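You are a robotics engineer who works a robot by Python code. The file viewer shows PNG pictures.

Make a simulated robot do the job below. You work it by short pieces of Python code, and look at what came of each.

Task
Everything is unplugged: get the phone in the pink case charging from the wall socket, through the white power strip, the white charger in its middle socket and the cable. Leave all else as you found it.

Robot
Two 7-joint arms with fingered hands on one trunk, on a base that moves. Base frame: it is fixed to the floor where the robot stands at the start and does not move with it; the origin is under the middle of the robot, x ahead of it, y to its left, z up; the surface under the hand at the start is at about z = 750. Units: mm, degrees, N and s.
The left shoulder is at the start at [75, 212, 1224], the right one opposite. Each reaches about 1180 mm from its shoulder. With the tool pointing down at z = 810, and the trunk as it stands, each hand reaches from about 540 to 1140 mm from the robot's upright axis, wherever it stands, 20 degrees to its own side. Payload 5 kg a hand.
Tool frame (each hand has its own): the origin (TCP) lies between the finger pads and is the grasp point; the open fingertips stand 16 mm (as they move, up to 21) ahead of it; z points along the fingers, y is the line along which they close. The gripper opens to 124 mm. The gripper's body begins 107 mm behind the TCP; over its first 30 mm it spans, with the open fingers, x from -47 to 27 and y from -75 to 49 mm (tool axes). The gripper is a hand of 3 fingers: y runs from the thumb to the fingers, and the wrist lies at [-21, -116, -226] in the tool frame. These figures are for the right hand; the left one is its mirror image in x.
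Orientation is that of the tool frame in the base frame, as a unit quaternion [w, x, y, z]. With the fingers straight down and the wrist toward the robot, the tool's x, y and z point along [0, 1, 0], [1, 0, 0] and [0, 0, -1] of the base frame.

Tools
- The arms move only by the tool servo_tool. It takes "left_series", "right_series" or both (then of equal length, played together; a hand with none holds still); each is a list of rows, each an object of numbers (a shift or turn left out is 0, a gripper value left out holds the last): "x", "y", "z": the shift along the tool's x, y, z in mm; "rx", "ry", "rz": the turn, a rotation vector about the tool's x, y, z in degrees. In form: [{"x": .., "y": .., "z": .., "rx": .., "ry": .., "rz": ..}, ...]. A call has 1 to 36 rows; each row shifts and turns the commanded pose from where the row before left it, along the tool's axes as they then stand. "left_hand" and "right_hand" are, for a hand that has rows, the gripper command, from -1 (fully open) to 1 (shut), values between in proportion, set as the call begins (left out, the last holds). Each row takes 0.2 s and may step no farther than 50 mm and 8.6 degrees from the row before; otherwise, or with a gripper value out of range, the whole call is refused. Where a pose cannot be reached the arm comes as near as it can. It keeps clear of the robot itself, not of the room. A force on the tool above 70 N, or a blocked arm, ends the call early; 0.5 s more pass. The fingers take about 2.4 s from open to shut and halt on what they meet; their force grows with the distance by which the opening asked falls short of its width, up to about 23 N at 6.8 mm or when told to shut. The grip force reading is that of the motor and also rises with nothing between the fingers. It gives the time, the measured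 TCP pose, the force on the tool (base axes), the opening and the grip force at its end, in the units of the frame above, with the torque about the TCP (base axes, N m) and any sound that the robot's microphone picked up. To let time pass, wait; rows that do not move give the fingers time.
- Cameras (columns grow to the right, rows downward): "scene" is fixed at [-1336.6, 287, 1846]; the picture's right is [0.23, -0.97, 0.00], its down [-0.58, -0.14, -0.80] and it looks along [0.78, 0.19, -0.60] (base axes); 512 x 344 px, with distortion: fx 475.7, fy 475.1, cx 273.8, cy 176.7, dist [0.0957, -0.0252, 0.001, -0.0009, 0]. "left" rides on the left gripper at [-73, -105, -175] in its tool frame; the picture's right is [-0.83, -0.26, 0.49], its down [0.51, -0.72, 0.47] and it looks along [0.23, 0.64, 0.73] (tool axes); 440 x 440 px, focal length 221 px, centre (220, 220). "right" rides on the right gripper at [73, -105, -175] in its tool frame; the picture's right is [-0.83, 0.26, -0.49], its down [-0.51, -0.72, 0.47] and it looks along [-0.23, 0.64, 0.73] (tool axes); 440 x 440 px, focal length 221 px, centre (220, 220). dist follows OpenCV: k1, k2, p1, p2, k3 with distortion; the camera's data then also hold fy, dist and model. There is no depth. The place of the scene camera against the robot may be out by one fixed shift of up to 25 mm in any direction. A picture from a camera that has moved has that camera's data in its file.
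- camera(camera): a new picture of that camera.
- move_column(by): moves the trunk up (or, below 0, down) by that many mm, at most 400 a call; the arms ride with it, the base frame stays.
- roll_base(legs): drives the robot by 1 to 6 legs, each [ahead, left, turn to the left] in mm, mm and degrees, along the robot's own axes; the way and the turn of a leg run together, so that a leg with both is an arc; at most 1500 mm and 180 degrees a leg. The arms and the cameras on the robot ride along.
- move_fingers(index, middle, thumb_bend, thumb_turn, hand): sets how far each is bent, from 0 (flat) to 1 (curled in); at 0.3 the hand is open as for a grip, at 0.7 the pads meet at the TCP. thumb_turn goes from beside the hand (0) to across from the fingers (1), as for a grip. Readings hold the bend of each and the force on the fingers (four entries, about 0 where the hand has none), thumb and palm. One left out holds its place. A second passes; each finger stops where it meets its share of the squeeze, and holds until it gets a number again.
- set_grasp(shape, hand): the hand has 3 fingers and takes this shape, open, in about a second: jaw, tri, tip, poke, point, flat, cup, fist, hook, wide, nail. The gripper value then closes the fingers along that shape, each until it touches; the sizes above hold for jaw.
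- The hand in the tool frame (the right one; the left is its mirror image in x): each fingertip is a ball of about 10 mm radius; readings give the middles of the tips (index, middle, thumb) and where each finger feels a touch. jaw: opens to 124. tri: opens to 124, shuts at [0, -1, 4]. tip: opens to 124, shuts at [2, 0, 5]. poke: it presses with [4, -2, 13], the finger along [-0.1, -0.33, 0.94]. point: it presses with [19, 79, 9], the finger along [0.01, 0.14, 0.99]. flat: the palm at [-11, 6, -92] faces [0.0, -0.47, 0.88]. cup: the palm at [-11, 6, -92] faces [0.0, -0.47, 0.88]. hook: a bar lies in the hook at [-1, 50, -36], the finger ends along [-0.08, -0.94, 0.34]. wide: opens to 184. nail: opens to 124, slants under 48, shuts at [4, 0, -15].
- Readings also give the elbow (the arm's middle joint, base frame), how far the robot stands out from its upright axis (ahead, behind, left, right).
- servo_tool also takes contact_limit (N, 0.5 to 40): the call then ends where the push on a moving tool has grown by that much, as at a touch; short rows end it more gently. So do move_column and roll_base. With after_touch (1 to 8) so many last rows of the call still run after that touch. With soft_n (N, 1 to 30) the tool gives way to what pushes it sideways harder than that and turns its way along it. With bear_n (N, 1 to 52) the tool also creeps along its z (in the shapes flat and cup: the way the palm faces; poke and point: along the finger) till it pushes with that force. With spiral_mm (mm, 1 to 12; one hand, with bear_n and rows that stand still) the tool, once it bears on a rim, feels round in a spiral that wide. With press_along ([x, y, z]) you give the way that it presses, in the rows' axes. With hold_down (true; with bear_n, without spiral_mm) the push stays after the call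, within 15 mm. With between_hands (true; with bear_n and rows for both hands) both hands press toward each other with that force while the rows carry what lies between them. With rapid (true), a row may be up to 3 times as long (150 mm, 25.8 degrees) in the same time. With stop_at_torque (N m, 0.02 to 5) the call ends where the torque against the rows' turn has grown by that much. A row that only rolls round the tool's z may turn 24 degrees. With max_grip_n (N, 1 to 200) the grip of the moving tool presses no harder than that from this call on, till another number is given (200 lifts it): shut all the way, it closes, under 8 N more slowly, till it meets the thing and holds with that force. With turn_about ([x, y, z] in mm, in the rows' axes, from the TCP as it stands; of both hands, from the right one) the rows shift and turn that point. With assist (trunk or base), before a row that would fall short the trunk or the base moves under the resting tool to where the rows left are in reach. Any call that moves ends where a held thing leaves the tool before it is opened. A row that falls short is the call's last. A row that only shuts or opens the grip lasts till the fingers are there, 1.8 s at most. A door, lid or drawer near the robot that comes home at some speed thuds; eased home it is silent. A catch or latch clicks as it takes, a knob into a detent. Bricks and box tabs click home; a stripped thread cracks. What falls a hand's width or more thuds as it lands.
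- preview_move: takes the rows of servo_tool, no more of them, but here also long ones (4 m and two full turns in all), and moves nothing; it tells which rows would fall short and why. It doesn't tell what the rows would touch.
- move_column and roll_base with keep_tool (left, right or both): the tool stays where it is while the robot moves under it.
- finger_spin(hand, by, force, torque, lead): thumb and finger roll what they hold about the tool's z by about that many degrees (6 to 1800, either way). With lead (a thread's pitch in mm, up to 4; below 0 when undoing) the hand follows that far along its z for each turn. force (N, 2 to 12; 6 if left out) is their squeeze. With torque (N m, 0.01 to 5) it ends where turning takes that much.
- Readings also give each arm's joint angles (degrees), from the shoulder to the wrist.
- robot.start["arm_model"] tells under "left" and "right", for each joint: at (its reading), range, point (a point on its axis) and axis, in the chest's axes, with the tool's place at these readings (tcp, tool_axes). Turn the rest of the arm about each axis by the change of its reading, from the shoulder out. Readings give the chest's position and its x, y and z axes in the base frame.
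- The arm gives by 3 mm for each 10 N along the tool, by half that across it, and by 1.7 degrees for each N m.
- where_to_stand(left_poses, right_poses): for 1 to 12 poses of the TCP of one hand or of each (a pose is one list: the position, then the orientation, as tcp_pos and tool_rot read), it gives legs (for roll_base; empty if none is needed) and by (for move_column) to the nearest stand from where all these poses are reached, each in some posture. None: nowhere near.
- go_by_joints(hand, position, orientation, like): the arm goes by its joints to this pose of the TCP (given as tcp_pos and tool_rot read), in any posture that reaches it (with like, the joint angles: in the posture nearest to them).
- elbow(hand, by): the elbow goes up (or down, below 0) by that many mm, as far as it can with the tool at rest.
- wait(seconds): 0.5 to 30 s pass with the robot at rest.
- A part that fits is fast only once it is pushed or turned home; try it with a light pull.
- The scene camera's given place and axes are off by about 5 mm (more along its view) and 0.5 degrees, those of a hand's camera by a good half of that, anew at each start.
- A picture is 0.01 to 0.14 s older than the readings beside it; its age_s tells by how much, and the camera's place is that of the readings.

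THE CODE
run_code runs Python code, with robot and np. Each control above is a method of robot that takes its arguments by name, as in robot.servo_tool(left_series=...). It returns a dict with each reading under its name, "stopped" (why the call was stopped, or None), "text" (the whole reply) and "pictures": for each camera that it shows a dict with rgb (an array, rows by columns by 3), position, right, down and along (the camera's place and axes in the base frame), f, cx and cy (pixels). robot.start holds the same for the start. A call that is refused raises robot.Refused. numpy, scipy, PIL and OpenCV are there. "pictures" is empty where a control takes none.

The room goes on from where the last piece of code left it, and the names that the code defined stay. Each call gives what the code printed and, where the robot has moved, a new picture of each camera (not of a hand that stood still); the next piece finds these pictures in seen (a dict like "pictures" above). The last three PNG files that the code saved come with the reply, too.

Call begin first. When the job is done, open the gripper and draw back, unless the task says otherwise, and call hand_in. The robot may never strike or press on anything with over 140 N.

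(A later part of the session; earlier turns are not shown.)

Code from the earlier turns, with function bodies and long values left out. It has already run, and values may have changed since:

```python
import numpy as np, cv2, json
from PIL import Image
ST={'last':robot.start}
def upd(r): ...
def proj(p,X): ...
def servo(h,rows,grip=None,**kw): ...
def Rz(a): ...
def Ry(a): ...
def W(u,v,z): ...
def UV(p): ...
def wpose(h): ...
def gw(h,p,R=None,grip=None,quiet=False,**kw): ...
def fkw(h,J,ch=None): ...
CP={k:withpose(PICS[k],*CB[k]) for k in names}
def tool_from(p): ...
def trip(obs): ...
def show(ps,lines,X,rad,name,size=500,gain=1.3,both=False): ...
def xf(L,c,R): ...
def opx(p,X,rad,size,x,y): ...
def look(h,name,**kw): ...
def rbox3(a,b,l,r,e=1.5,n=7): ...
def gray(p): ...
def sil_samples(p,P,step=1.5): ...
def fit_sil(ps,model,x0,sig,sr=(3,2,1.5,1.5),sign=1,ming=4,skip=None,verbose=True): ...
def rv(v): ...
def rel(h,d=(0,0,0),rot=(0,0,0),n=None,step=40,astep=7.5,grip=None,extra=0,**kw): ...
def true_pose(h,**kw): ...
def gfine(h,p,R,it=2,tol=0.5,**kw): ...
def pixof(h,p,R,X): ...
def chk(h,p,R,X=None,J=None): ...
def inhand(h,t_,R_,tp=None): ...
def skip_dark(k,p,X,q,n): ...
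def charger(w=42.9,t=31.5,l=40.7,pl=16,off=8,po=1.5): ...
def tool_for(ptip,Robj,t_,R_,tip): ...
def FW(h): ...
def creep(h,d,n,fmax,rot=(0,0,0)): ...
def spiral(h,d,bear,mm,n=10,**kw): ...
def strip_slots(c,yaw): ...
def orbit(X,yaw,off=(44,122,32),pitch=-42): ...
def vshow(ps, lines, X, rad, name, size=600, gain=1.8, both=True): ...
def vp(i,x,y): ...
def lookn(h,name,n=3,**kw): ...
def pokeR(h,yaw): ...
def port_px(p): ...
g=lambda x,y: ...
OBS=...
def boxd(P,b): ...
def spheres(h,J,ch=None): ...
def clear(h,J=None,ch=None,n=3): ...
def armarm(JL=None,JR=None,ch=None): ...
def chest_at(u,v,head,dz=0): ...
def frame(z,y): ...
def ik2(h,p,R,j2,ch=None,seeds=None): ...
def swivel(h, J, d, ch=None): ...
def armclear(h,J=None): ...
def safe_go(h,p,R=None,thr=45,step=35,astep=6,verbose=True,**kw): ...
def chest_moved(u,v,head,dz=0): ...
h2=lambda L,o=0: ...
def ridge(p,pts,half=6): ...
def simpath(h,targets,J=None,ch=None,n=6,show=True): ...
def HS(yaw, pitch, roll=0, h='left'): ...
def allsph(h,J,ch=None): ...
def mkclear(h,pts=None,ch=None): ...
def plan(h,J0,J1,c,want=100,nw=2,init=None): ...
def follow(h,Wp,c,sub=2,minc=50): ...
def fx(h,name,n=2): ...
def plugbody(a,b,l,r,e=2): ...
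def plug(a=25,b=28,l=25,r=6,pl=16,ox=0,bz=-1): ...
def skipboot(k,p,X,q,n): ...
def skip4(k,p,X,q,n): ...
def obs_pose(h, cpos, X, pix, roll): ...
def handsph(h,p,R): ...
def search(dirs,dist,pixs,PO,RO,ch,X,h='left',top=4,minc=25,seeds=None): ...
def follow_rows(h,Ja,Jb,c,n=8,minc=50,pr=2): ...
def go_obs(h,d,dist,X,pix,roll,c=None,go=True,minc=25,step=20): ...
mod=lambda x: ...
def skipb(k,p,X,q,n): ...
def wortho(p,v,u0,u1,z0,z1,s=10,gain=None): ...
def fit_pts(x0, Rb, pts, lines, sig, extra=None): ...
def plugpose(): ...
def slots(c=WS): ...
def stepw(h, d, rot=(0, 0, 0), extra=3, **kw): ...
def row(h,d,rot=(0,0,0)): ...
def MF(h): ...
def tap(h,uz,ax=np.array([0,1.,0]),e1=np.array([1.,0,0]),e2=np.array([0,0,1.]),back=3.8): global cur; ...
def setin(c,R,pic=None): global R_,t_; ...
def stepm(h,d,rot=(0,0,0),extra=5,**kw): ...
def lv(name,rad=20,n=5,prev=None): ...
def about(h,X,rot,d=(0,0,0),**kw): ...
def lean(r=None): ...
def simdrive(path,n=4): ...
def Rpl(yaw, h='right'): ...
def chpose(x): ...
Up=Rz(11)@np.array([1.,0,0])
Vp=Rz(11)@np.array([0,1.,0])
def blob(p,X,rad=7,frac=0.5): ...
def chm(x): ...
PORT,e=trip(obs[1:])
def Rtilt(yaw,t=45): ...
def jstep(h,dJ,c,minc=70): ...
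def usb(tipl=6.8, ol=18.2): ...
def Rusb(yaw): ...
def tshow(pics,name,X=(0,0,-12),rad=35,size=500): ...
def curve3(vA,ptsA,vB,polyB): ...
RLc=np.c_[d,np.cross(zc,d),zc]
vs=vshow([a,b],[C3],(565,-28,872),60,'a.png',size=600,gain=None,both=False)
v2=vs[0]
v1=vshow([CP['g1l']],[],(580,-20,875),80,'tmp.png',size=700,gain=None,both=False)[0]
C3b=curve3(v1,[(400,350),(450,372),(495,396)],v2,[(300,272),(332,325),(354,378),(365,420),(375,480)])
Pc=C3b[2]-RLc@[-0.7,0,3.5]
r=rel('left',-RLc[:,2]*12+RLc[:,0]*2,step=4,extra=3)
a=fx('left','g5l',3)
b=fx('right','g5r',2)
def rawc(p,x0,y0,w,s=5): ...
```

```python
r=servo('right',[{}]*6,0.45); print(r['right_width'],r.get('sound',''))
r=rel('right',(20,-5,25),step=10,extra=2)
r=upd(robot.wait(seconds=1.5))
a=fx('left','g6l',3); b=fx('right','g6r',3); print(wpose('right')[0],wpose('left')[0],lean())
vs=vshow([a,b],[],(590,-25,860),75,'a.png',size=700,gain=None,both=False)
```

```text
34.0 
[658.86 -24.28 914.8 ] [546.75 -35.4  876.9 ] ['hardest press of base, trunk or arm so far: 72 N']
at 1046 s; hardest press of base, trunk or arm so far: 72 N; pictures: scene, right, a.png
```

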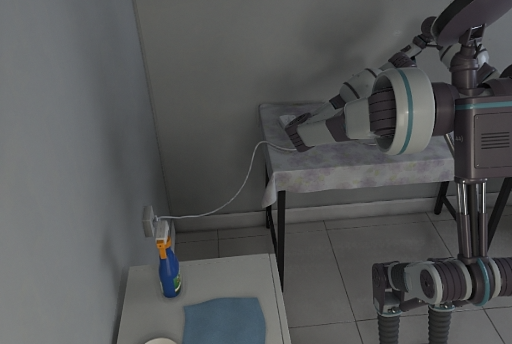

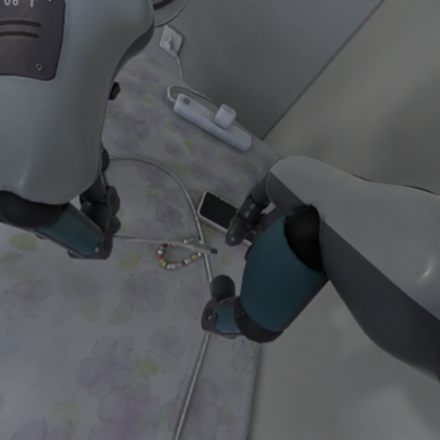

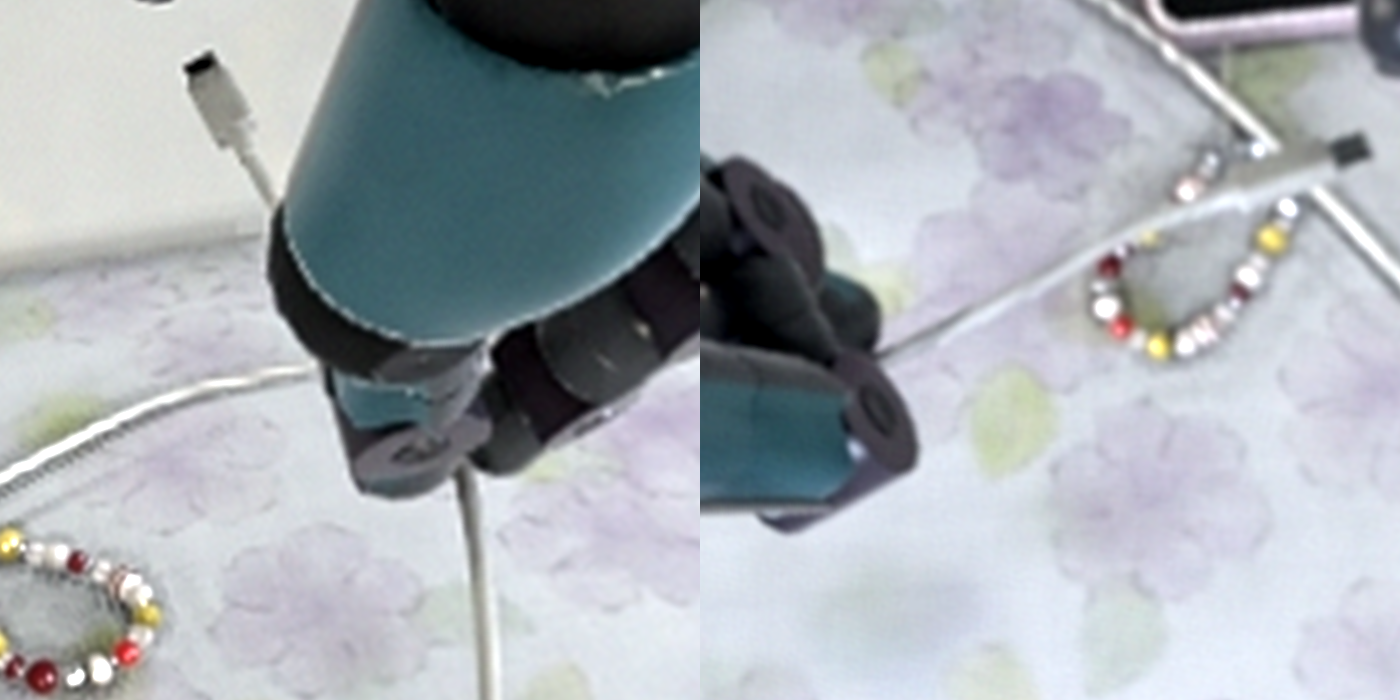

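```python
X,e=trip([vp(0,199,60),vp(1,1366,144)]); X2,e2=trip([vp(0,206,78),vp(1,1335,155)]); X3,e3=trip([vp(0,238,138),vp(1,1250,184)]); print(X,e,X2,e2,X3,e3)
vs=vshow([CP['g6l'],CP['g6r']],[],(X2+X3)/2,22,'a.png',size=600,gain=None,both=False)
```

```text
[650.7   -6.14 904.3 ] [0.1, 0.1] [645.27  -6.66 901.95] [0.1, 0.1] [629.29  -9.23 894.77] [1.3, 1.3]
at 1046 s; hardest press of base, trunk or arm so far: 72 N; pictures: a.png
```

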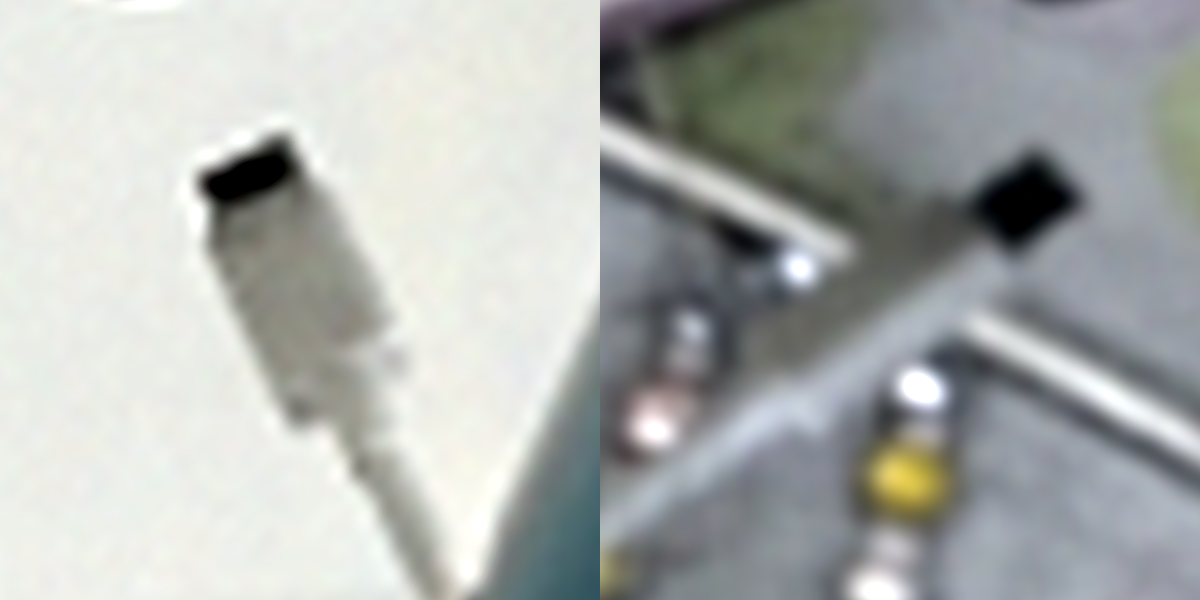

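```python
L,Rv=vs
a0=(X2-X3)/np.linalg.norm(X2-X3); y0=np.array([0,0,1.]); y0-=a0*(a0@y0); y0/=np.linalg.norm(y0); Rb=np.c_[np.cross(y0,a0),y0,a0]; print(Rb)
pts=[(L,np.array([195,180.]),(4.0,0,6.8),4),(L,np.array([288,135.]),(-4.0,0,6.8),4),(Rv,np.array([435,150.]),(4,0,6.8),5),(Rv,np.array([482,200.]),(-4,0,6.8),5),
     (Rv,np.array([372,200.]),(4,0,0),7),(Rv,np.array([425,252.]),(-4,0,0),7),(L,np.array([288,412.]),(5.1,0,-18.2),7),(L,np.array([405,355.]),(-5.1,0,-18.2),7),(L,np.array([372,460.]),(0,0,-26.7),7)]
lines=[(L,(425,555),(0,0,-20),(0,0,-40),8),(Rv,(30,515),(0,0,-20),(0,0,-40),6),(Rv,(130,452),(0,0,-20),(0,0,-40),6)]
x=fit_pts(np.r_[X2,0,0,0],Rb,pts,lines,np.array([5,5,5,30,30,30.]))
cA,RAa=x[:3],rv(x[3:6])@Rb; print(RAa)
vshow([CP['g6l'],CP['g6r']],xf(usb(),cA,RAa),(X2+X3)/2,22,'a.png',size=600,gain=None,both=False)
tL,QL=tool_from(CP['g6l']); tAL=QL.T@(cA-tL); RAL=QL.T@RAa; print(tAL,RAL)
```

```text
[[-0.16 -0.4   0.9 ]
 [ 0.99 -0.06  0.15]
 [ 0.    0.91  0.41]]
[644.98, -6.9, 901.95, -22.63, -0.62, -8.37] res [0.0, 0.2, 0.7, 0.5, 1.1, -1.0, 0.9, -1.5, -0.4, 0.3, -1.7, -0.1, -0.9, 0.2, 0.9, -0.2, 1.8, 0.9, -0.1, -0.2, 2.0] sd [0.34, 0.18, 0.24, 2.91, 1.06, 1.42]
[[-0.01 -0.39  0.92]
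 [ 0.92  0.35  0.16]
 [-0.38  0.85  0.35]]
[103.27  -4.3   21.35] [[ 0.02  0.1   1.  ]
 [-0.9  -0.43  0.06]
 [ 0.44 -0.9   0.08]]
at 1046 s; hardest press of base, trunk or arm so far: 72 N; pictures: a.png
```

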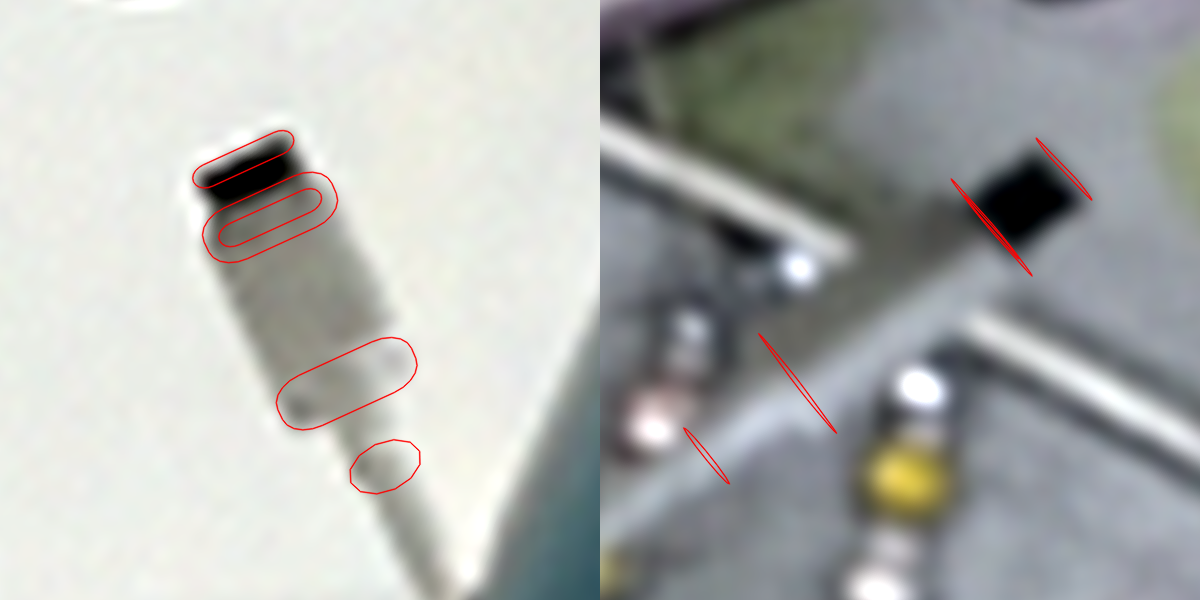

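```python
def hboxes(h,op=35):
    o=op/2
    Bx=[([-11,-o-21,-12],[13,o+21,15]),([-13,-o-28,-38],[17,o+33,-12]),([-27,-o-32,-107],[25,o+46,-38]),([-15,-68,-112],[31,-20,-50]),([-47,-75,-159],[31,49,-107]),([50,-128,-198],[96,-82,-152]),([-62,-150,-250],[25,-40,-159])]
    sx=np.array([1 if h=='right' else -1,1,1]); return [(np.minimum(np.array(a)*sx,np.array(b)*sx),np.maximum(np.array(a)*sx,np.array(b)*sx)) for a,b in Bx]
def hpts(h,op):
    P=[]
    for a,b in hboxes(h,op):
        g=[np.linspace(a[i],b[i],max(2,int((b[i]-a[i])/12)+1)) for i in range(3)]; P.append(np.stack(np.meshgrid(*g),-1).reshape(-1,3))
    return np.vstack(P)
def handgap(pR,RR,pL,RL,opR=35,opL=2):
    P=(pR+hpts('right',opR)@RR.T-pL)@RL
    d=[(boxd(P,b).min(),i) for i,b in enumerate(hboxes('left',opL))]; return min(d)
def graspR(c,Ro,ang,back=11.5):
    a,w,t=Ro[:,2],Ro[:,0],Ro[:,1]; z=np.cos(np.radians(ang))*a+np.sin(np.radians(ang))*w; R=np.c_[np.cross(t,z),t,z]
    return c-back*a-R@np.array([2.0,0,4.5]),R
for ang in (40,45,50,55,60,70):
    p,R=graspR(cA,RAa,ang); print(ang,handgap(p,R,tL,QL),handgap(p-R[:,2]*40,R,tL,QL))
```

```text
40 (np.float64(0.0), 1) (np.float64(0.0), 1)
45 (np.float64(0.0), 1) (np.float64(0.0), 1)
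50 (np.float64(0.0), 2) (np.float64(0.0), 2)
55 (np.float64(0.0), 2) (np.float64(0.0), 2)
60 (np.float64(0.0), 2) (np.float64(0.0), 2)
70 (np.float64(8.77547015484457), 2) (np.float64(10.71055761122334), 2)
at 1046 s; hardest press of base, trunk or arm so far: 72 N; pictures: none, as the robot has not moved
```

```python
ANG=67
JL0=np.array(ST['last']['left_joint angles']); JR0=np.array(ST['last']['right_joint angles'])
def arm_only(h,J):
    P,r=allsph(h,J); return min((int((boxd(P,b)-r).min()),k) for k,b in OBS.items())
for pit,tw,yaw,pos in ((0,0,0,(545,-35,877)),(30,-20,0,(520,20,950)),(45,-20,0,(520,40,960)),(45,-30,0,(520,60,980)),(30,-35,0,(520,60,960)),(45,-20,-20,(520,60,980)),(60,-20,0,(540,60,1000))):
    Rr=Rz(yaw)@Ry(pit); a_=Rr@RAa[:,2]; Rr=rv(a_*tw)@Rr; Ql=Rr@QL; pl=np.array(pos,float)
    JL=simpath('left',[(pl,Ql)],JL0,show=False); c_=pl+Ql@tAL; Ro=Ql@RAL; p,R=graspR(c_,Ro,ANG)
    JR=simpath('right',[(p-R[:,2]*60,R),(p,R)],JR0,show=False)
    print(pit,tw,yaw,'L',JL.round(),fkw('left',JL)[2][3].round(),arm_only('left',JL),'R',JR.round(),np.linalg.norm(fkw('right',JR)[0]-p).round(),fkw('right',JR)[2][3].round(),arm_only('right',JR))
# the pose at the charger
Rins=np.c_[Vp,Up,[0,0,-1.]]; print(np.linalg.det(Rins))
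p,R=graspR(PORT,Rins,ANG); print(p,R)
for j2 in (10,25):
    J,e,a=ik2('right',p,R,j2,seeds=([100,10,-90,88,34,-40,103],)); print(J.round(),e,a,fkw('right',J)[2][3].round(),clear('right',J))
```

```text
0 0 0 L [ 81.  24. -58. 116.  42. -77. -12.] [309. 442. 915.] (91, 'table') R [  56.   14.   -4.   80.  123.  -82. -108.] 0.0 [ 183. -264.  781.] (-10, 'table')
30 -20 0 L [ 79.  29. -40. 112.  79. -76. -14.] [285. 489. 918.] (94, 'table') R [ 59.  23. -16.  96. 105. -67. -66.] 0.0 [ 195. -326.  812.] (35, 'table')
45 -20 0 L [ 80.  28. -38. 104.  89. -84. -10.] [297. 478. 924.] (100, 'table') R [ 60.  23. -19.  95. 104. -66. -51.] 0.0 [ 202. -323.  814.] (32, 'table')
45 -30 0 L [ 76.  31. -33. 107.  92. -77. -11.] [265. 507. 909.] (88, 'table') R [ 67.  24. -24.  95.  99. -70. -47.] 0.0 [ 242. -328.  847.] (39, 'table')
30 -35 0 L [ 69.  36. -33. 114.  88. -63. -22.] [222. 538. 892.] (76, 'flap') R [ 68.  25. -25.  98.  94. -68. -57.] 0.0 [ 243. -336.  853.] (43, 'table')
45 -20 -20 L [ 86.  25. -40.  95. 101. -95. -27.] [329. 458. 957.] (132, 'table') R [ 53.  25. -17. 109.  84. -49. -32.] 0.0 [ 150. -345.  794.] (47, 'table')
60 -20 0 L [ 85.  25. -36.  93.  98. -93.  -4.] [325. 455. 947.] (123, 'table') R [ 64.  22. -22.  92. 103. -67. -35.] 0.0 [ 228. -315.  830.] (33, 'table')
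1.0000000000000004
[586.55 433.8  833.41] [[-0.07  0.98 -0.18]
 [ 0.38  0.19  0.9 ]
 [ 0.92  0.   -0.39]]
[ 80.  10. -71.  86.  36. -25.  90.] 0.0009158978098513863 0.00011184710765339222 [ 320. -198.  882.] [(57, 'table', 'elbow'), (61, 'charger', 'hand'), (63, 'strip', 'hand')]
[ 94.  12. -90.  86.  15. -18. 128.] 0.1397595253644721 0.002695671637948546 [ 376. -216.  971.] [(61, 'charger', 'hand'), (63, 'strip', 'hand'), (69, 'table', 'hand')]
at 1046 s; hardest press of base, trunk or arm so far: 72 N; pictures: none, as the robot has not moved
```

```python
ok=safe_go('right',(665,-90,960),None,thr=55,step=20,verbose=False)
ok=safe_go('right',(620,-170,980),Rpl(-15),thr=55,step=25)
r=upd(robot.set_grasp(shape='tip',hand='right')); r=servo('right',[{}]*7,0.42,max_grip_n=200); print(r['right_fingertips'],r['right_width'])
Rr=Ry(35); Rr=rv((Rr@RAa[:,2])*-25)@Rr; Ql=Rr@QL; pl=np.array([520,40,955.])
ok=safe_go('left',pl,Ql,thr=55,step=12,astep=4)
r=upd(robot.wait(seconds=1.0))
a=fx('left','g7l',3); b=fx('right','g7r',3); tL,QL=tool_from(a); c_=tL+QL@tAL; Ro=QL@RAL; print(c_,Ro,lean())
vshow([a,b],xf(usb(),c_,Ro),c_-Ro[:,2]*15,45,'a.png',size=600,gain=None,both=False)
```

```text
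right uvz [ 618.68 -167.88  980.9 ] F [-0.24 -0.66  0.8 ] M [0.0, 0.04, 0.01] w 34.0 g 0.0 stop: None
    err [-1.32  2.12  0.9 ] [-0.18  0.18 -0.24] J [84.4, 43.4, -32.1, 95.9, 87.9, -91.6, -35.8] elbow [ 260.66 -464.71  996.6 ]
    clear [(168, 'bwall', 'hand'), (176, 'table', 'elbow'), (606, 'strip', 'hand')] worst arm 113 arm-arm (125, 'hand', 'hand')
[[0.7, 26.5, 4.8], [-12.7, -3.7, -56.6], [-0.1, -28.9, 4.4]] 35.3
left uvz [520.04  42.81 954.  ] F [-0.25  0.2   0.1 ] M [-0.02, 0.01, -0.01] w 0.0 g 12.4 stop: None
    err [ 0.04  2.81 -1.  ] [-0.22  0.06  0.02] J [76.6, 32.3, -38.1, 110.6, 85.5, -73.2, -14.7] elbow [267.48 513.25 916.9 ]
    clear [(93, 'table', 'elbow'), (99, 'flap', 'elbow'), (147, 'leg', 'elbow')] worst arm 91 arm-arm (197, 'hand', 'hand')
[614.38  63.79 914.05] [[-0.28  0.05  0.96]
 [ 0.69  0.71  0.16]
 [-0.67  0.71 -0.24]] ['hardest press of base, trunk or arm so far: 72 N']
at 1066 s; hardest press of base, trunk or arm so far: 72 N; pictures: scene, right, left, a.png
```

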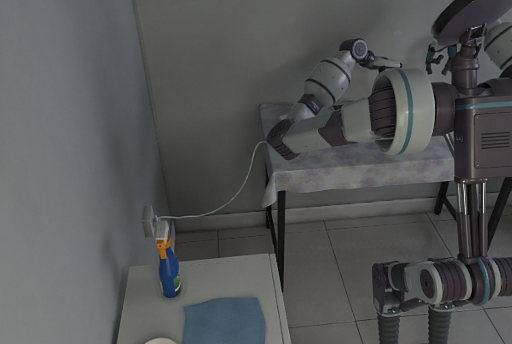

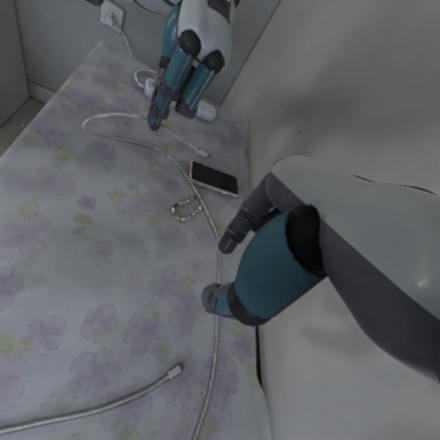

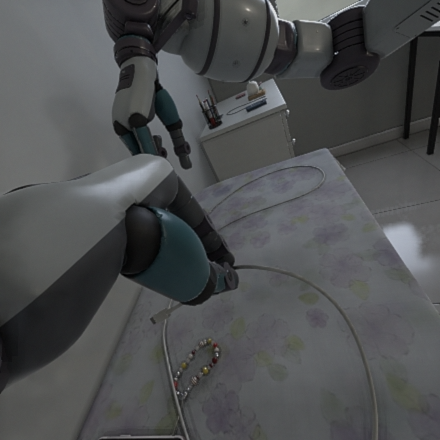

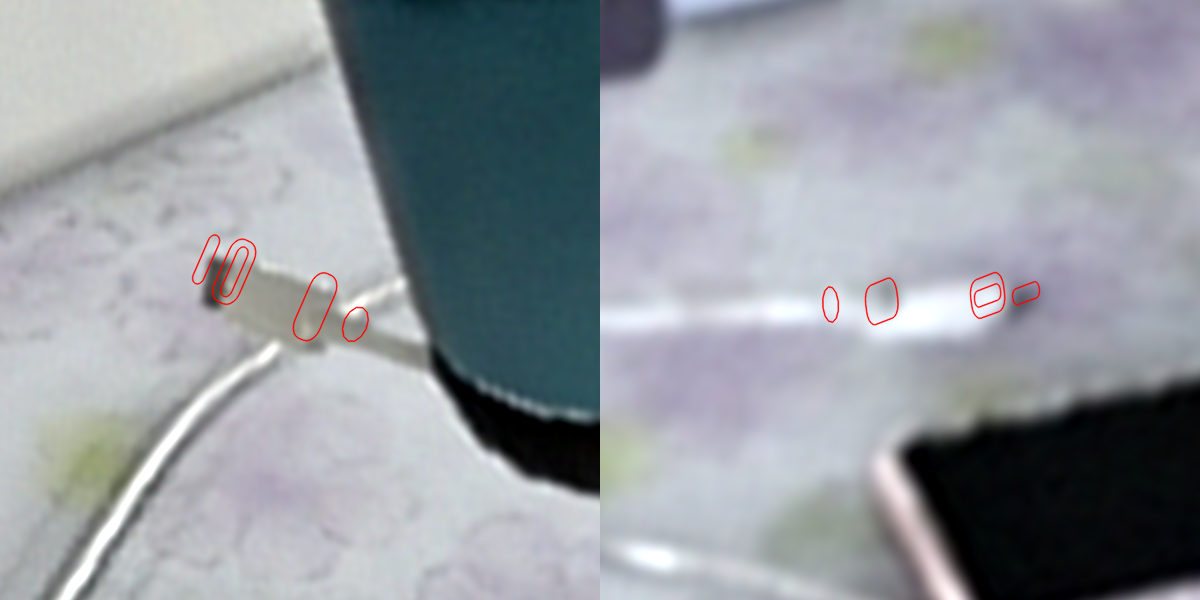

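```python
c_=c_+[0,0,-3]
p,R=graspR(c_,Ro,ANG); print(p,R)
simpath('right',[(p-R[:,2]*130+[0,0,20],R),(p-R[:,2]*70,R),(p,R)])
ok=safe_go('right',p-R[:,2]*120+[0,0,20],R,thr=60,step=20,astep=4)
print(handgap(*wpose('right'),*wpose('left')))
```

```text
[604.84  58.54 917.05] [[-0.99  0.05  0.11]
 [ 0.12  0.71  0.7 ]
 [-0.04  0.71 -0.71]]
[ 590.05  -32.15 1029.  ] [ 67.  31. -14. 101. 108. -72. -51.] err 0.0 elb [ 223. -389.  870.] worst (69, 'table', 'elbow')
[596.88   9.71 966.56] [ 64.  28. -17.  99. 105. -70. -55.] err 0.0 elb [ 214. -362.  844.] worst (53, 'table', 'elbow')
[604.84  58.54 917.05] [ 62.  24. -20.  96. 102. -67. -59.] err 0.0 elb [ 213. -329.  825.] worst (40, 'table', 'fore')
right uvz [ 588.12  -26.57 1021.5 ] F [0.15 0.69 0.1 ] M [-0.01, 0.03, -0.03] w 35.4 g 0.0 stop: None
    err [-3.06 -1.39 -0.43] [ 0.32 -0.48 -0.16] J [65.7, 31.1, -14.2, 100.9, 108.1, -71.3, -51.6] elbow [ 217.47 -384.63  866.  ]
    clear [(67, 'table', 'elbow'), (203, 'bwall', 'fore'), (549, 'strip', 'hand')] worst arm 67 arm-arm (127, 'hand', 'hand')
(np.float64(21.960386708668768), 2)
at 1073 s; hardest press of base, trunk or arm so far: 72 N; pictures: scene, right
```

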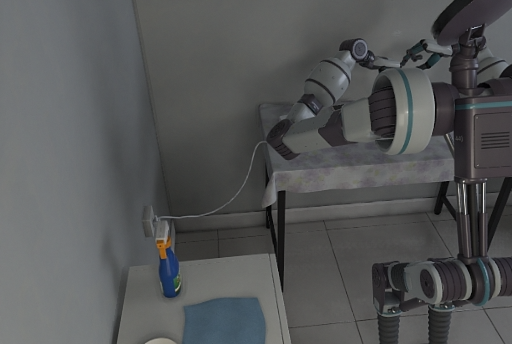

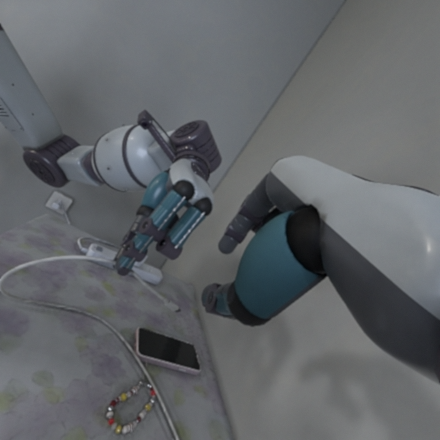

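```python
r=upd(robot.elbow(hand='right',by=110)); print(UV(r['right_elbow']),r['right_joint angles'],clear('right'))
for s,o in ((100,20),(70,20),(40,20),(0,20),(0,10),(0,0)): print(s,o,handgap(p-R[:,2]*s+Ro[:,2]*o,R,*wpose('left')))
ok=safe_go('right',p-R[:,2]*50+Ro[:,2]*20,R,thr=60,step=12,astep=4,contact_limit=4)
a=fx('left','g8l',4); b=fx('right','g8r',4)
vs=vshow([a,b],[],c_-Ro[:,2]*10,22,'a.png',size=600,gain=None,both=False)
```

```text
[ 212.93 -492.94  980.  ] [77.9, 49.0, -40.8, 100.9, 130.5, -52.3, -63.7] [(170, 'table', 'elbow'), (203, 'bwall', 'fore'), (548, 'strip', 'hand')]
100 20 (np.float64(29.46219354916521), 2)
70 20 (np.float64(22.91281343034884), 2)
40 20 (np.float64(22.595164595463945), 2)
0 20 (np.float64(18.3044835367017), 2)
0 10 (np.float64(9.121559560622268), 2)
0 0 (np.float64(4.305181972949357), 2)
right uvz [617.77  26.74 946.9 ] F [-0.56  0.21  0.1 ] M [-0.01, 0.03, -0.01] w 35.4 g 0.1 stop: None
    err [-0.54 -0.18 -0.77] [-0.32  0.18  0.14] J [76.6, 41.6, -44.3, 94.5, 126.2, -51.1, -67.8] elbow [ 238.77 -445.25  946.6 ]
    clear [(127, 'table', 'elbow'), (172, 'bwall', 'fore'), (466, 'strip', 'hand')] worst arm 128 arm-arm (87, 'hand', 'hand')
at 1080 s; hardest press of base, trunk or arm so far: 72 N; pictures: scene, right, a.png
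```

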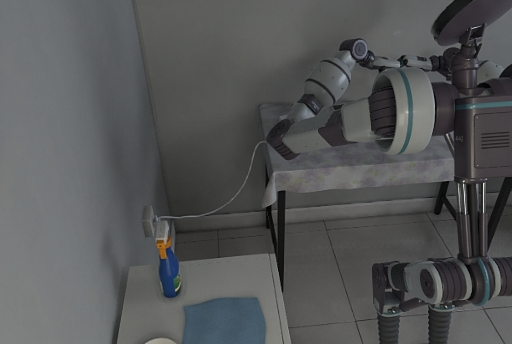

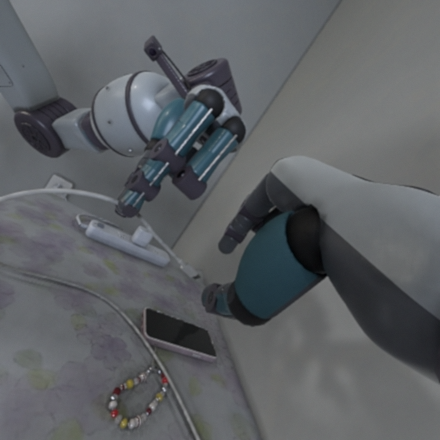

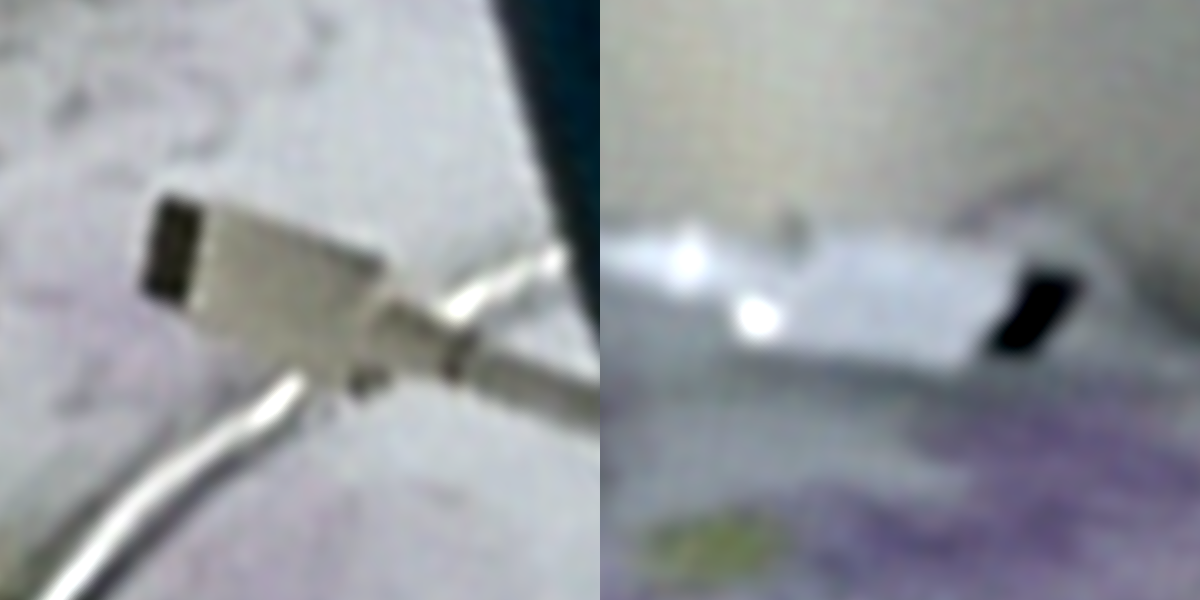

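```python
L,Rv=vs
print(proj(L,W(*(c_+Ro@[4,0,6.8]))),proj(Rv,W(*(c_+Ro@[4,0,6.8]))))
pts=[(L,np.array([143,290.]),(3.8,0,6.5),4),(L,np.array([165,194.]),(-3.8,0,6.5),4),(Rv,np.array([432,353.]),(3.8,0,6.5),5),(Rv,np.array([485,278.]),(-3.8,0,6.5),5),
     (L,np.array([340,395.]),(5.1,0,-18.2),8),(L,np.array([398,265.]),(-5.1,0,-18.2),8),(L,np.array([458,355.]),(0,0,-26.7),5),(Rv,np.array([148,335.]),(5.1,0,-18.2),9),(Rv,np.array([205,218.]),(-5.1,0,-18.2),9),(Rv,np.array([88,262.]),(0,0,-26.7),9)]
lines=[(L,(590,402),(0,0,-20),(0,0,-40),8)]
x=fit_pts(np.r_[c_,0,0,0],Ro,pts,lines,np.array([5,5,5,20,20,20.]))
cA,RAa=x[:3],rv(x[3:6])@Ro; print(RAa)
vshow([CP['g8l'],CP['g8r']],xf(usb(),cA,RAa),c_-Ro[:,2]*10,22,'a.png',size=600,gain=None,both=False)
p,R=graspR(cA,RAa,ANG); print(p,R,handgap(p,R,*wpose('left')))
```

```text
[130.42 280.27] [455.12 338.21]
[613.16, 64.57, 911.69, -13.4, 1.25, 4.11] res [0.3, 0.8, 0.1, 0.6, 0.5, -2.2, 0.4, -0.2, 2.6, 0.3, -0.7, -0.7, 0.3, 0.9, 0.9, -2.3, 2.2, 0.4, 0.2, -1.0, 0.8] sd [0.22, 0.21, 0.27, 3.44, 1.01, 1.23]
[[-0.34  0.01  0.94]
 [ 0.49  0.85  0.17]
 [-0.8   0.52 -0.3 ]]
[604.11  60.21 919.02] [[-1.    0.01  0.05]
 [ 0.04  0.85  0.52]
 [-0.04  0.52 -0.85]] (np.float64(1.0890207660879803), 2)
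at 1080 s; hardest press of base, trunk or arm so far: 72 N; pictures: a.png
```

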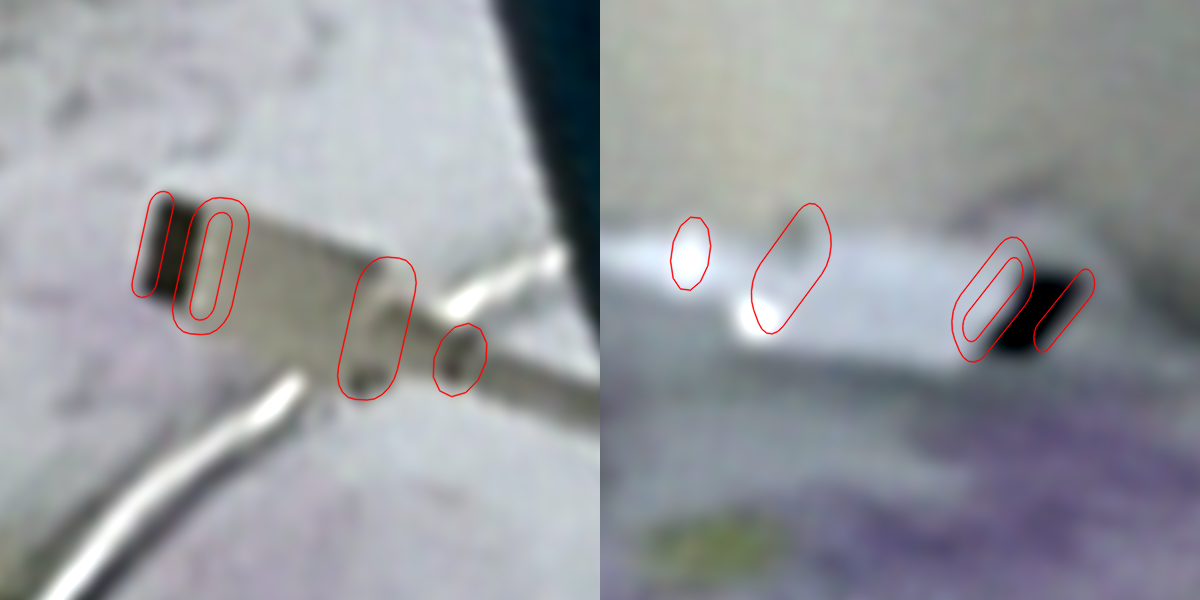

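```python
RAa=rv(RAa[:,2]*2.5)@RAa
ANG=68
p,R=graspR(cA,RAa,ANG,back=11.0); print(handgap(p,R,*wpose('left')))
ok=safe_go('right',p-R[:,2]*22+RAa[:,2]*14,R,thr=60,step=8,astep=3,contact_limit=3)
r=gw('right',p+RAa[:,2]*10,R,step=6,contact_limit=3)
r=gw('right',p,R,step=4,contact_limit=2); print(FW('left'),FW('right'),lean(),clear('right'))
a=fx('left','g9l',4); b=fx('right','g9r',4)
def ring(c,r=10,n=24):
    t=np.linspace(0,2*np.pi,n); return [np.array(c)+r*np.c_[np.cos(t),np.sin(t),0*t],np.array(c)+r*np.c_[np.cos(t),0*t,np.sin(t)],np.array(c)+r*np.c_[0*t,np.cos(t),np.sin(t)]]
tR,QR=tool_from(b); tips=np.array(ST['last']['right_fingertips'])[[0,2]]; T=tR+tips@QR.T; print('tips in plug frame',(T-cA)@RAa)
vs=vshow([a,b],xf(usb(),cA,RAa)+[T],cA-RAa[:,2]*10,35,'a.png',size=600,gain=None,both=True)
```

```text
(np.float64(3.0277179280984967), 2)
right uvz [617.98  51.41 932.6 ] F [-0.19  0.07  0.5 ] M [0.02, 0.02, -0.01] w 35.4 g 0.1 stop: None
    err [ 0.96  1.14 -0.25] [0.18 0.3  0.03] J [84.7, 39.7, -52.5, 92.4, 119.3, -55.5, -60.0] elbow [ 277.8  -430.96  976.1 ]
    clear [(151, 'bwall', 'fore'), (156, 'table', 'elbow'), (434, 'strip', 'hand')] worst arm 144 arm-arm (56, 'hand', 'hand')
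right uvz [615.57  59.57 918.3 ] F [ 0.41 -0.9  -1.  ] M [0.02, 0.0, -0.01] w 35.4 g 0.1 stop: None
    err [ 1.51 -2.25  2.54] [ 0.2  -0.19  0.  ] J [83.5, 39.0, -52.7, 92.6, 118.1, -54.4, -60.7] elbow [ 274.13 -428.21  968.7 ]
right uvz [604.99  60.09 916.1 ] F [-0.53 -0.55  1.1 ] M [-0.02, -0.02, 0.03] w 35.4 g 0.2 stop: None
    err [ 0.33 -0.04 -2.63] [-0.42 -0.14 -0.15] J [83.8, 40.3, -54.0, 94.7, 118.1, -53.1, -59.7] elbow [ 271.14 -434.25  969.2 ]
[-0.1  -0.28 -0.6 ] [-0.53 -0.55  1.1 ] ['hardest press of base, trunk or arm so far: 72 N'] [(149, 'table', 'elbow'), (166, 'bwall', 'fore'), (414, 'strip', 'hand')]
tips in plug frame [[  1.93  25.86  -8.33]
 [  0.91 -29.53  -7.89]]
at 1085 s; hardest press of base, trunk or arm so far: 72 N; pictures: scene, right, a.png
```

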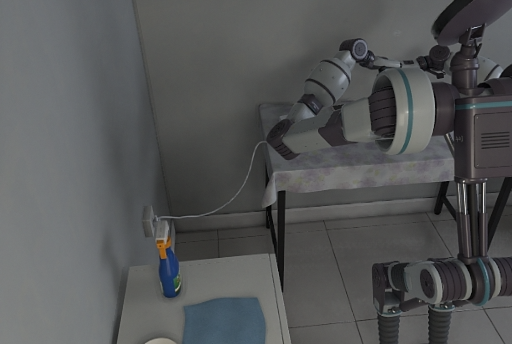

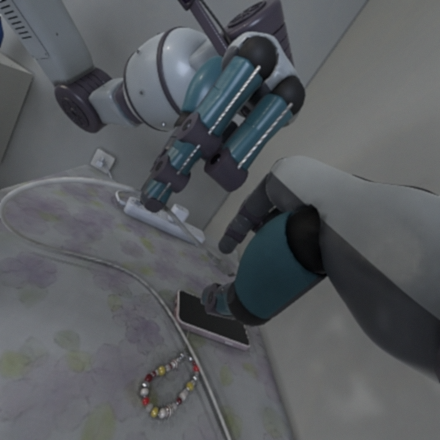

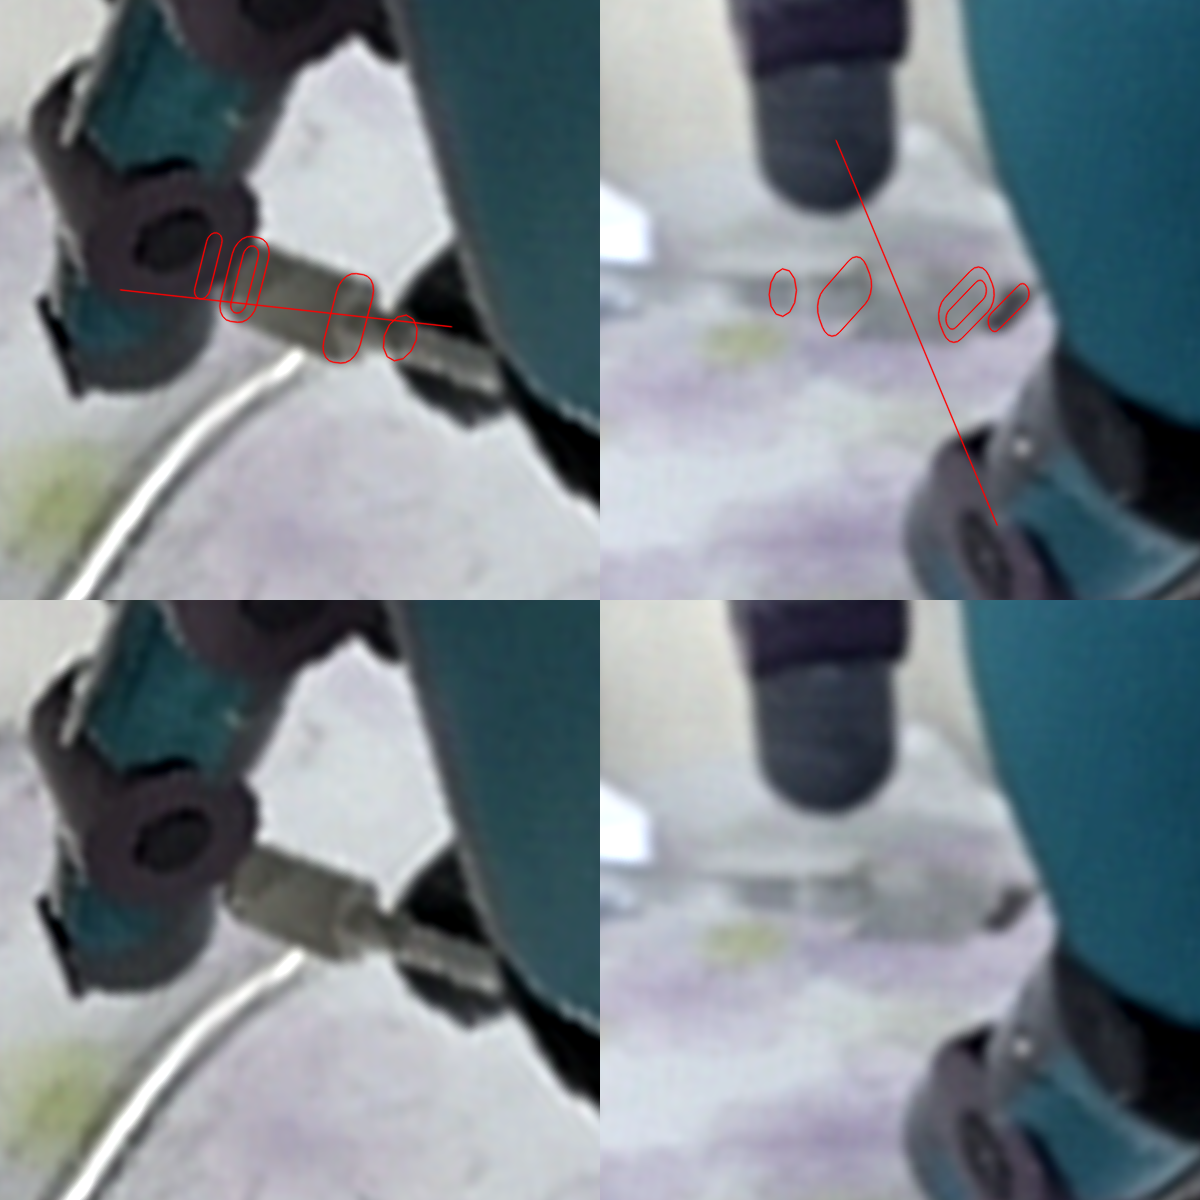

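```python
F=stepm('right',RAa@np.array([-2.0,1.2,-1.5]),extra=2)
r=servo('right',[{}]*4,0.74); print(r['right_fingertips'],r['right_width'])
a=fx('left','g10l',4); b=fx('right','g10r',4)
tR,QR=tool_from(b); tips=np.array(ST['last']['right_fingertips'])[[0,2]]; T=tR+tips@QR.T; print('tips in plug frame',(T-cA)@RAa)
vs=vshow([a,b],xf(usb(),cA,RAa)+[T],cA-RAa[:,2]*10,30,'a.png',size=600,gain=None,both=True)
```

```text
[603.21  59.89 918.1 ] F [0.09 0.19 0.14] M [-0.02, -0.02, -0.03] 35.4  
[[1.8, 18.2, 5.6], [-12.7, -3.7, -56.6], [0.2, -20.0, 4.4]] 13.4
tips in plug frame [[  0.96  19.65 -11.81]
 [ -1.02 -18.54 -10.89]]
at 1088 s; hardest press of base, trunk or arm so far: 72 N; pictures: scene, right, a.png
```

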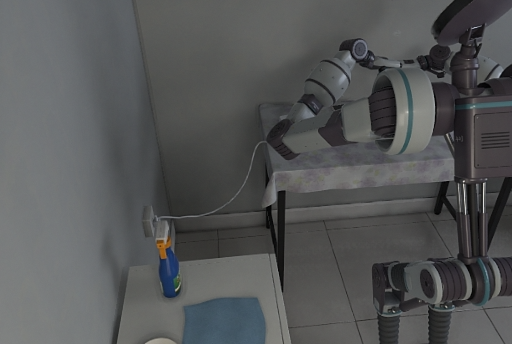

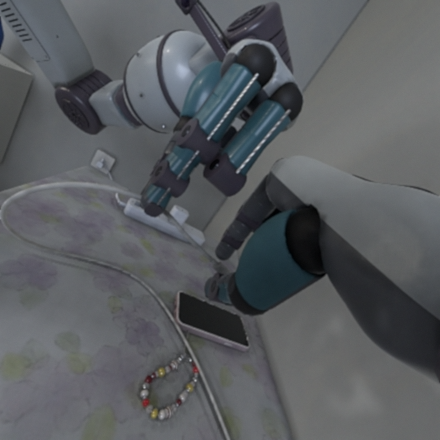

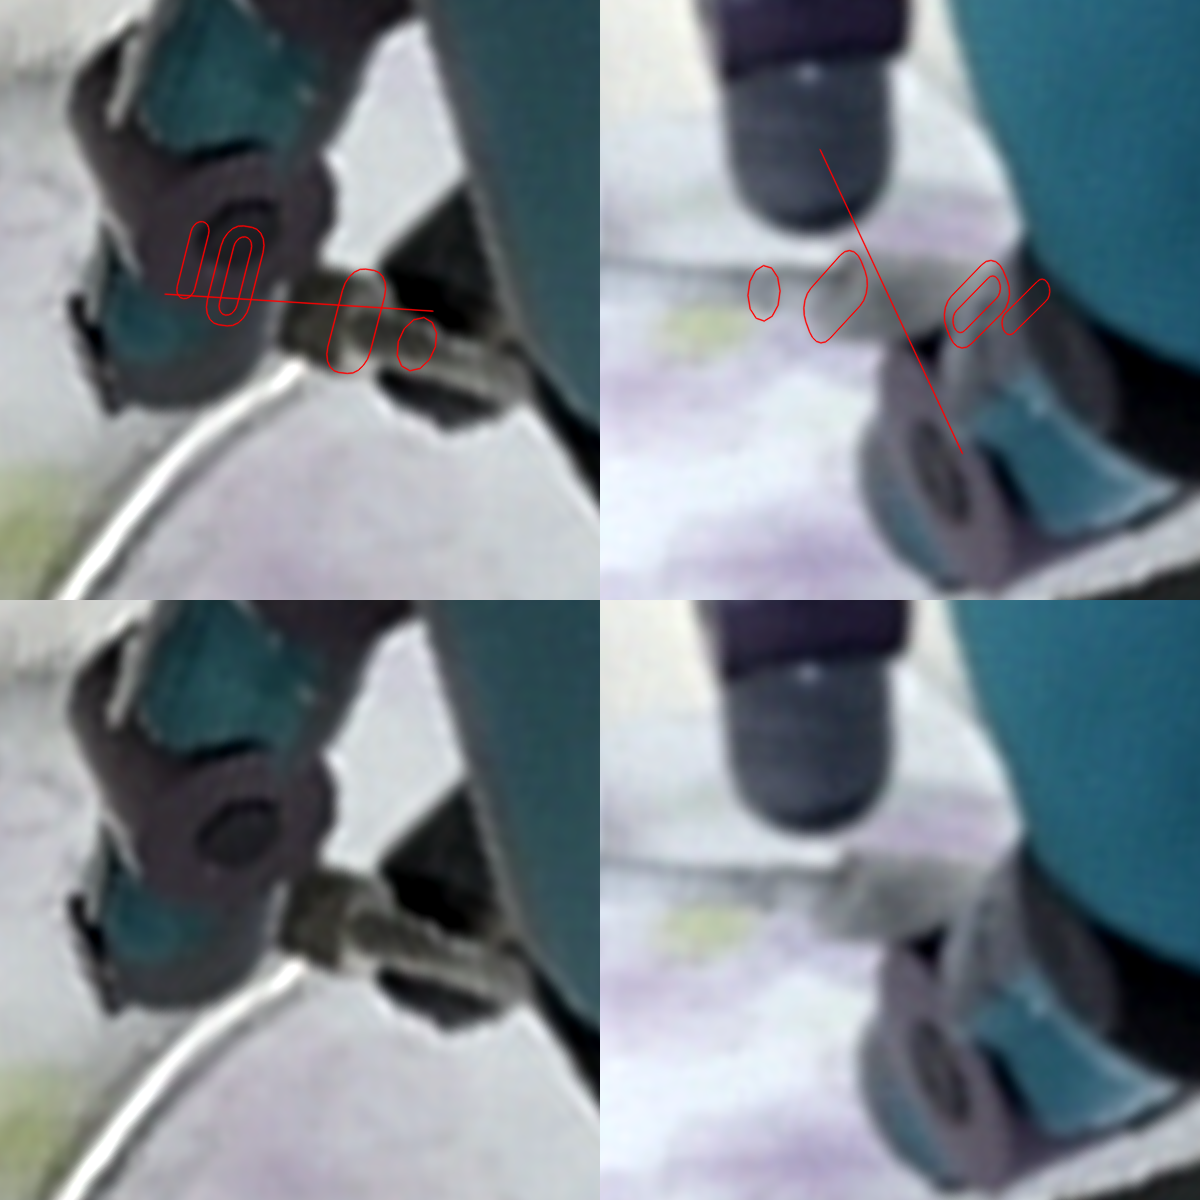

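```python
F=stepm('right',RAa@np.array([0,-0.3,1.2]),extra=2)
r=servo('right',[{}]*8,1.0,max_grip_n=16); print(r['right_fingertips'],r['right_width'],r['right_finger forces'],r.get('right_touch'),FW('right'),FW('left'))
a=fx('left','g11l',4); b=fx('right','g11r',4)
vs=vshow([a,b],xf(usb(),cA,RAa),cA-RAa[:,2]*10,30,'a.png',size=600,gain=None,both=False)
```

```text
[603.67  60.26 917.7 ] F [ 0.06  0.18 -0.46] M [0.0, -0.02, -0.04] 16.6  
[[3.6, 8.6, 5.0], [-12.6, -2.7, -71.6], [-1.6, -10.0, 2.7]] 0.9 [14.1, 0.0, 0.1, 0.0, 14.1, 0.0] [[2.6, 1.3, 3.3], None, [1.3, -3.0, 3.6]] [0.62 0.52 0.6 ] [-0.2   0.61 -0.8 ]
at 1091 s; hardest press of base, trunk or arm so far: 72 N; pictures: scene, right, a.png
```

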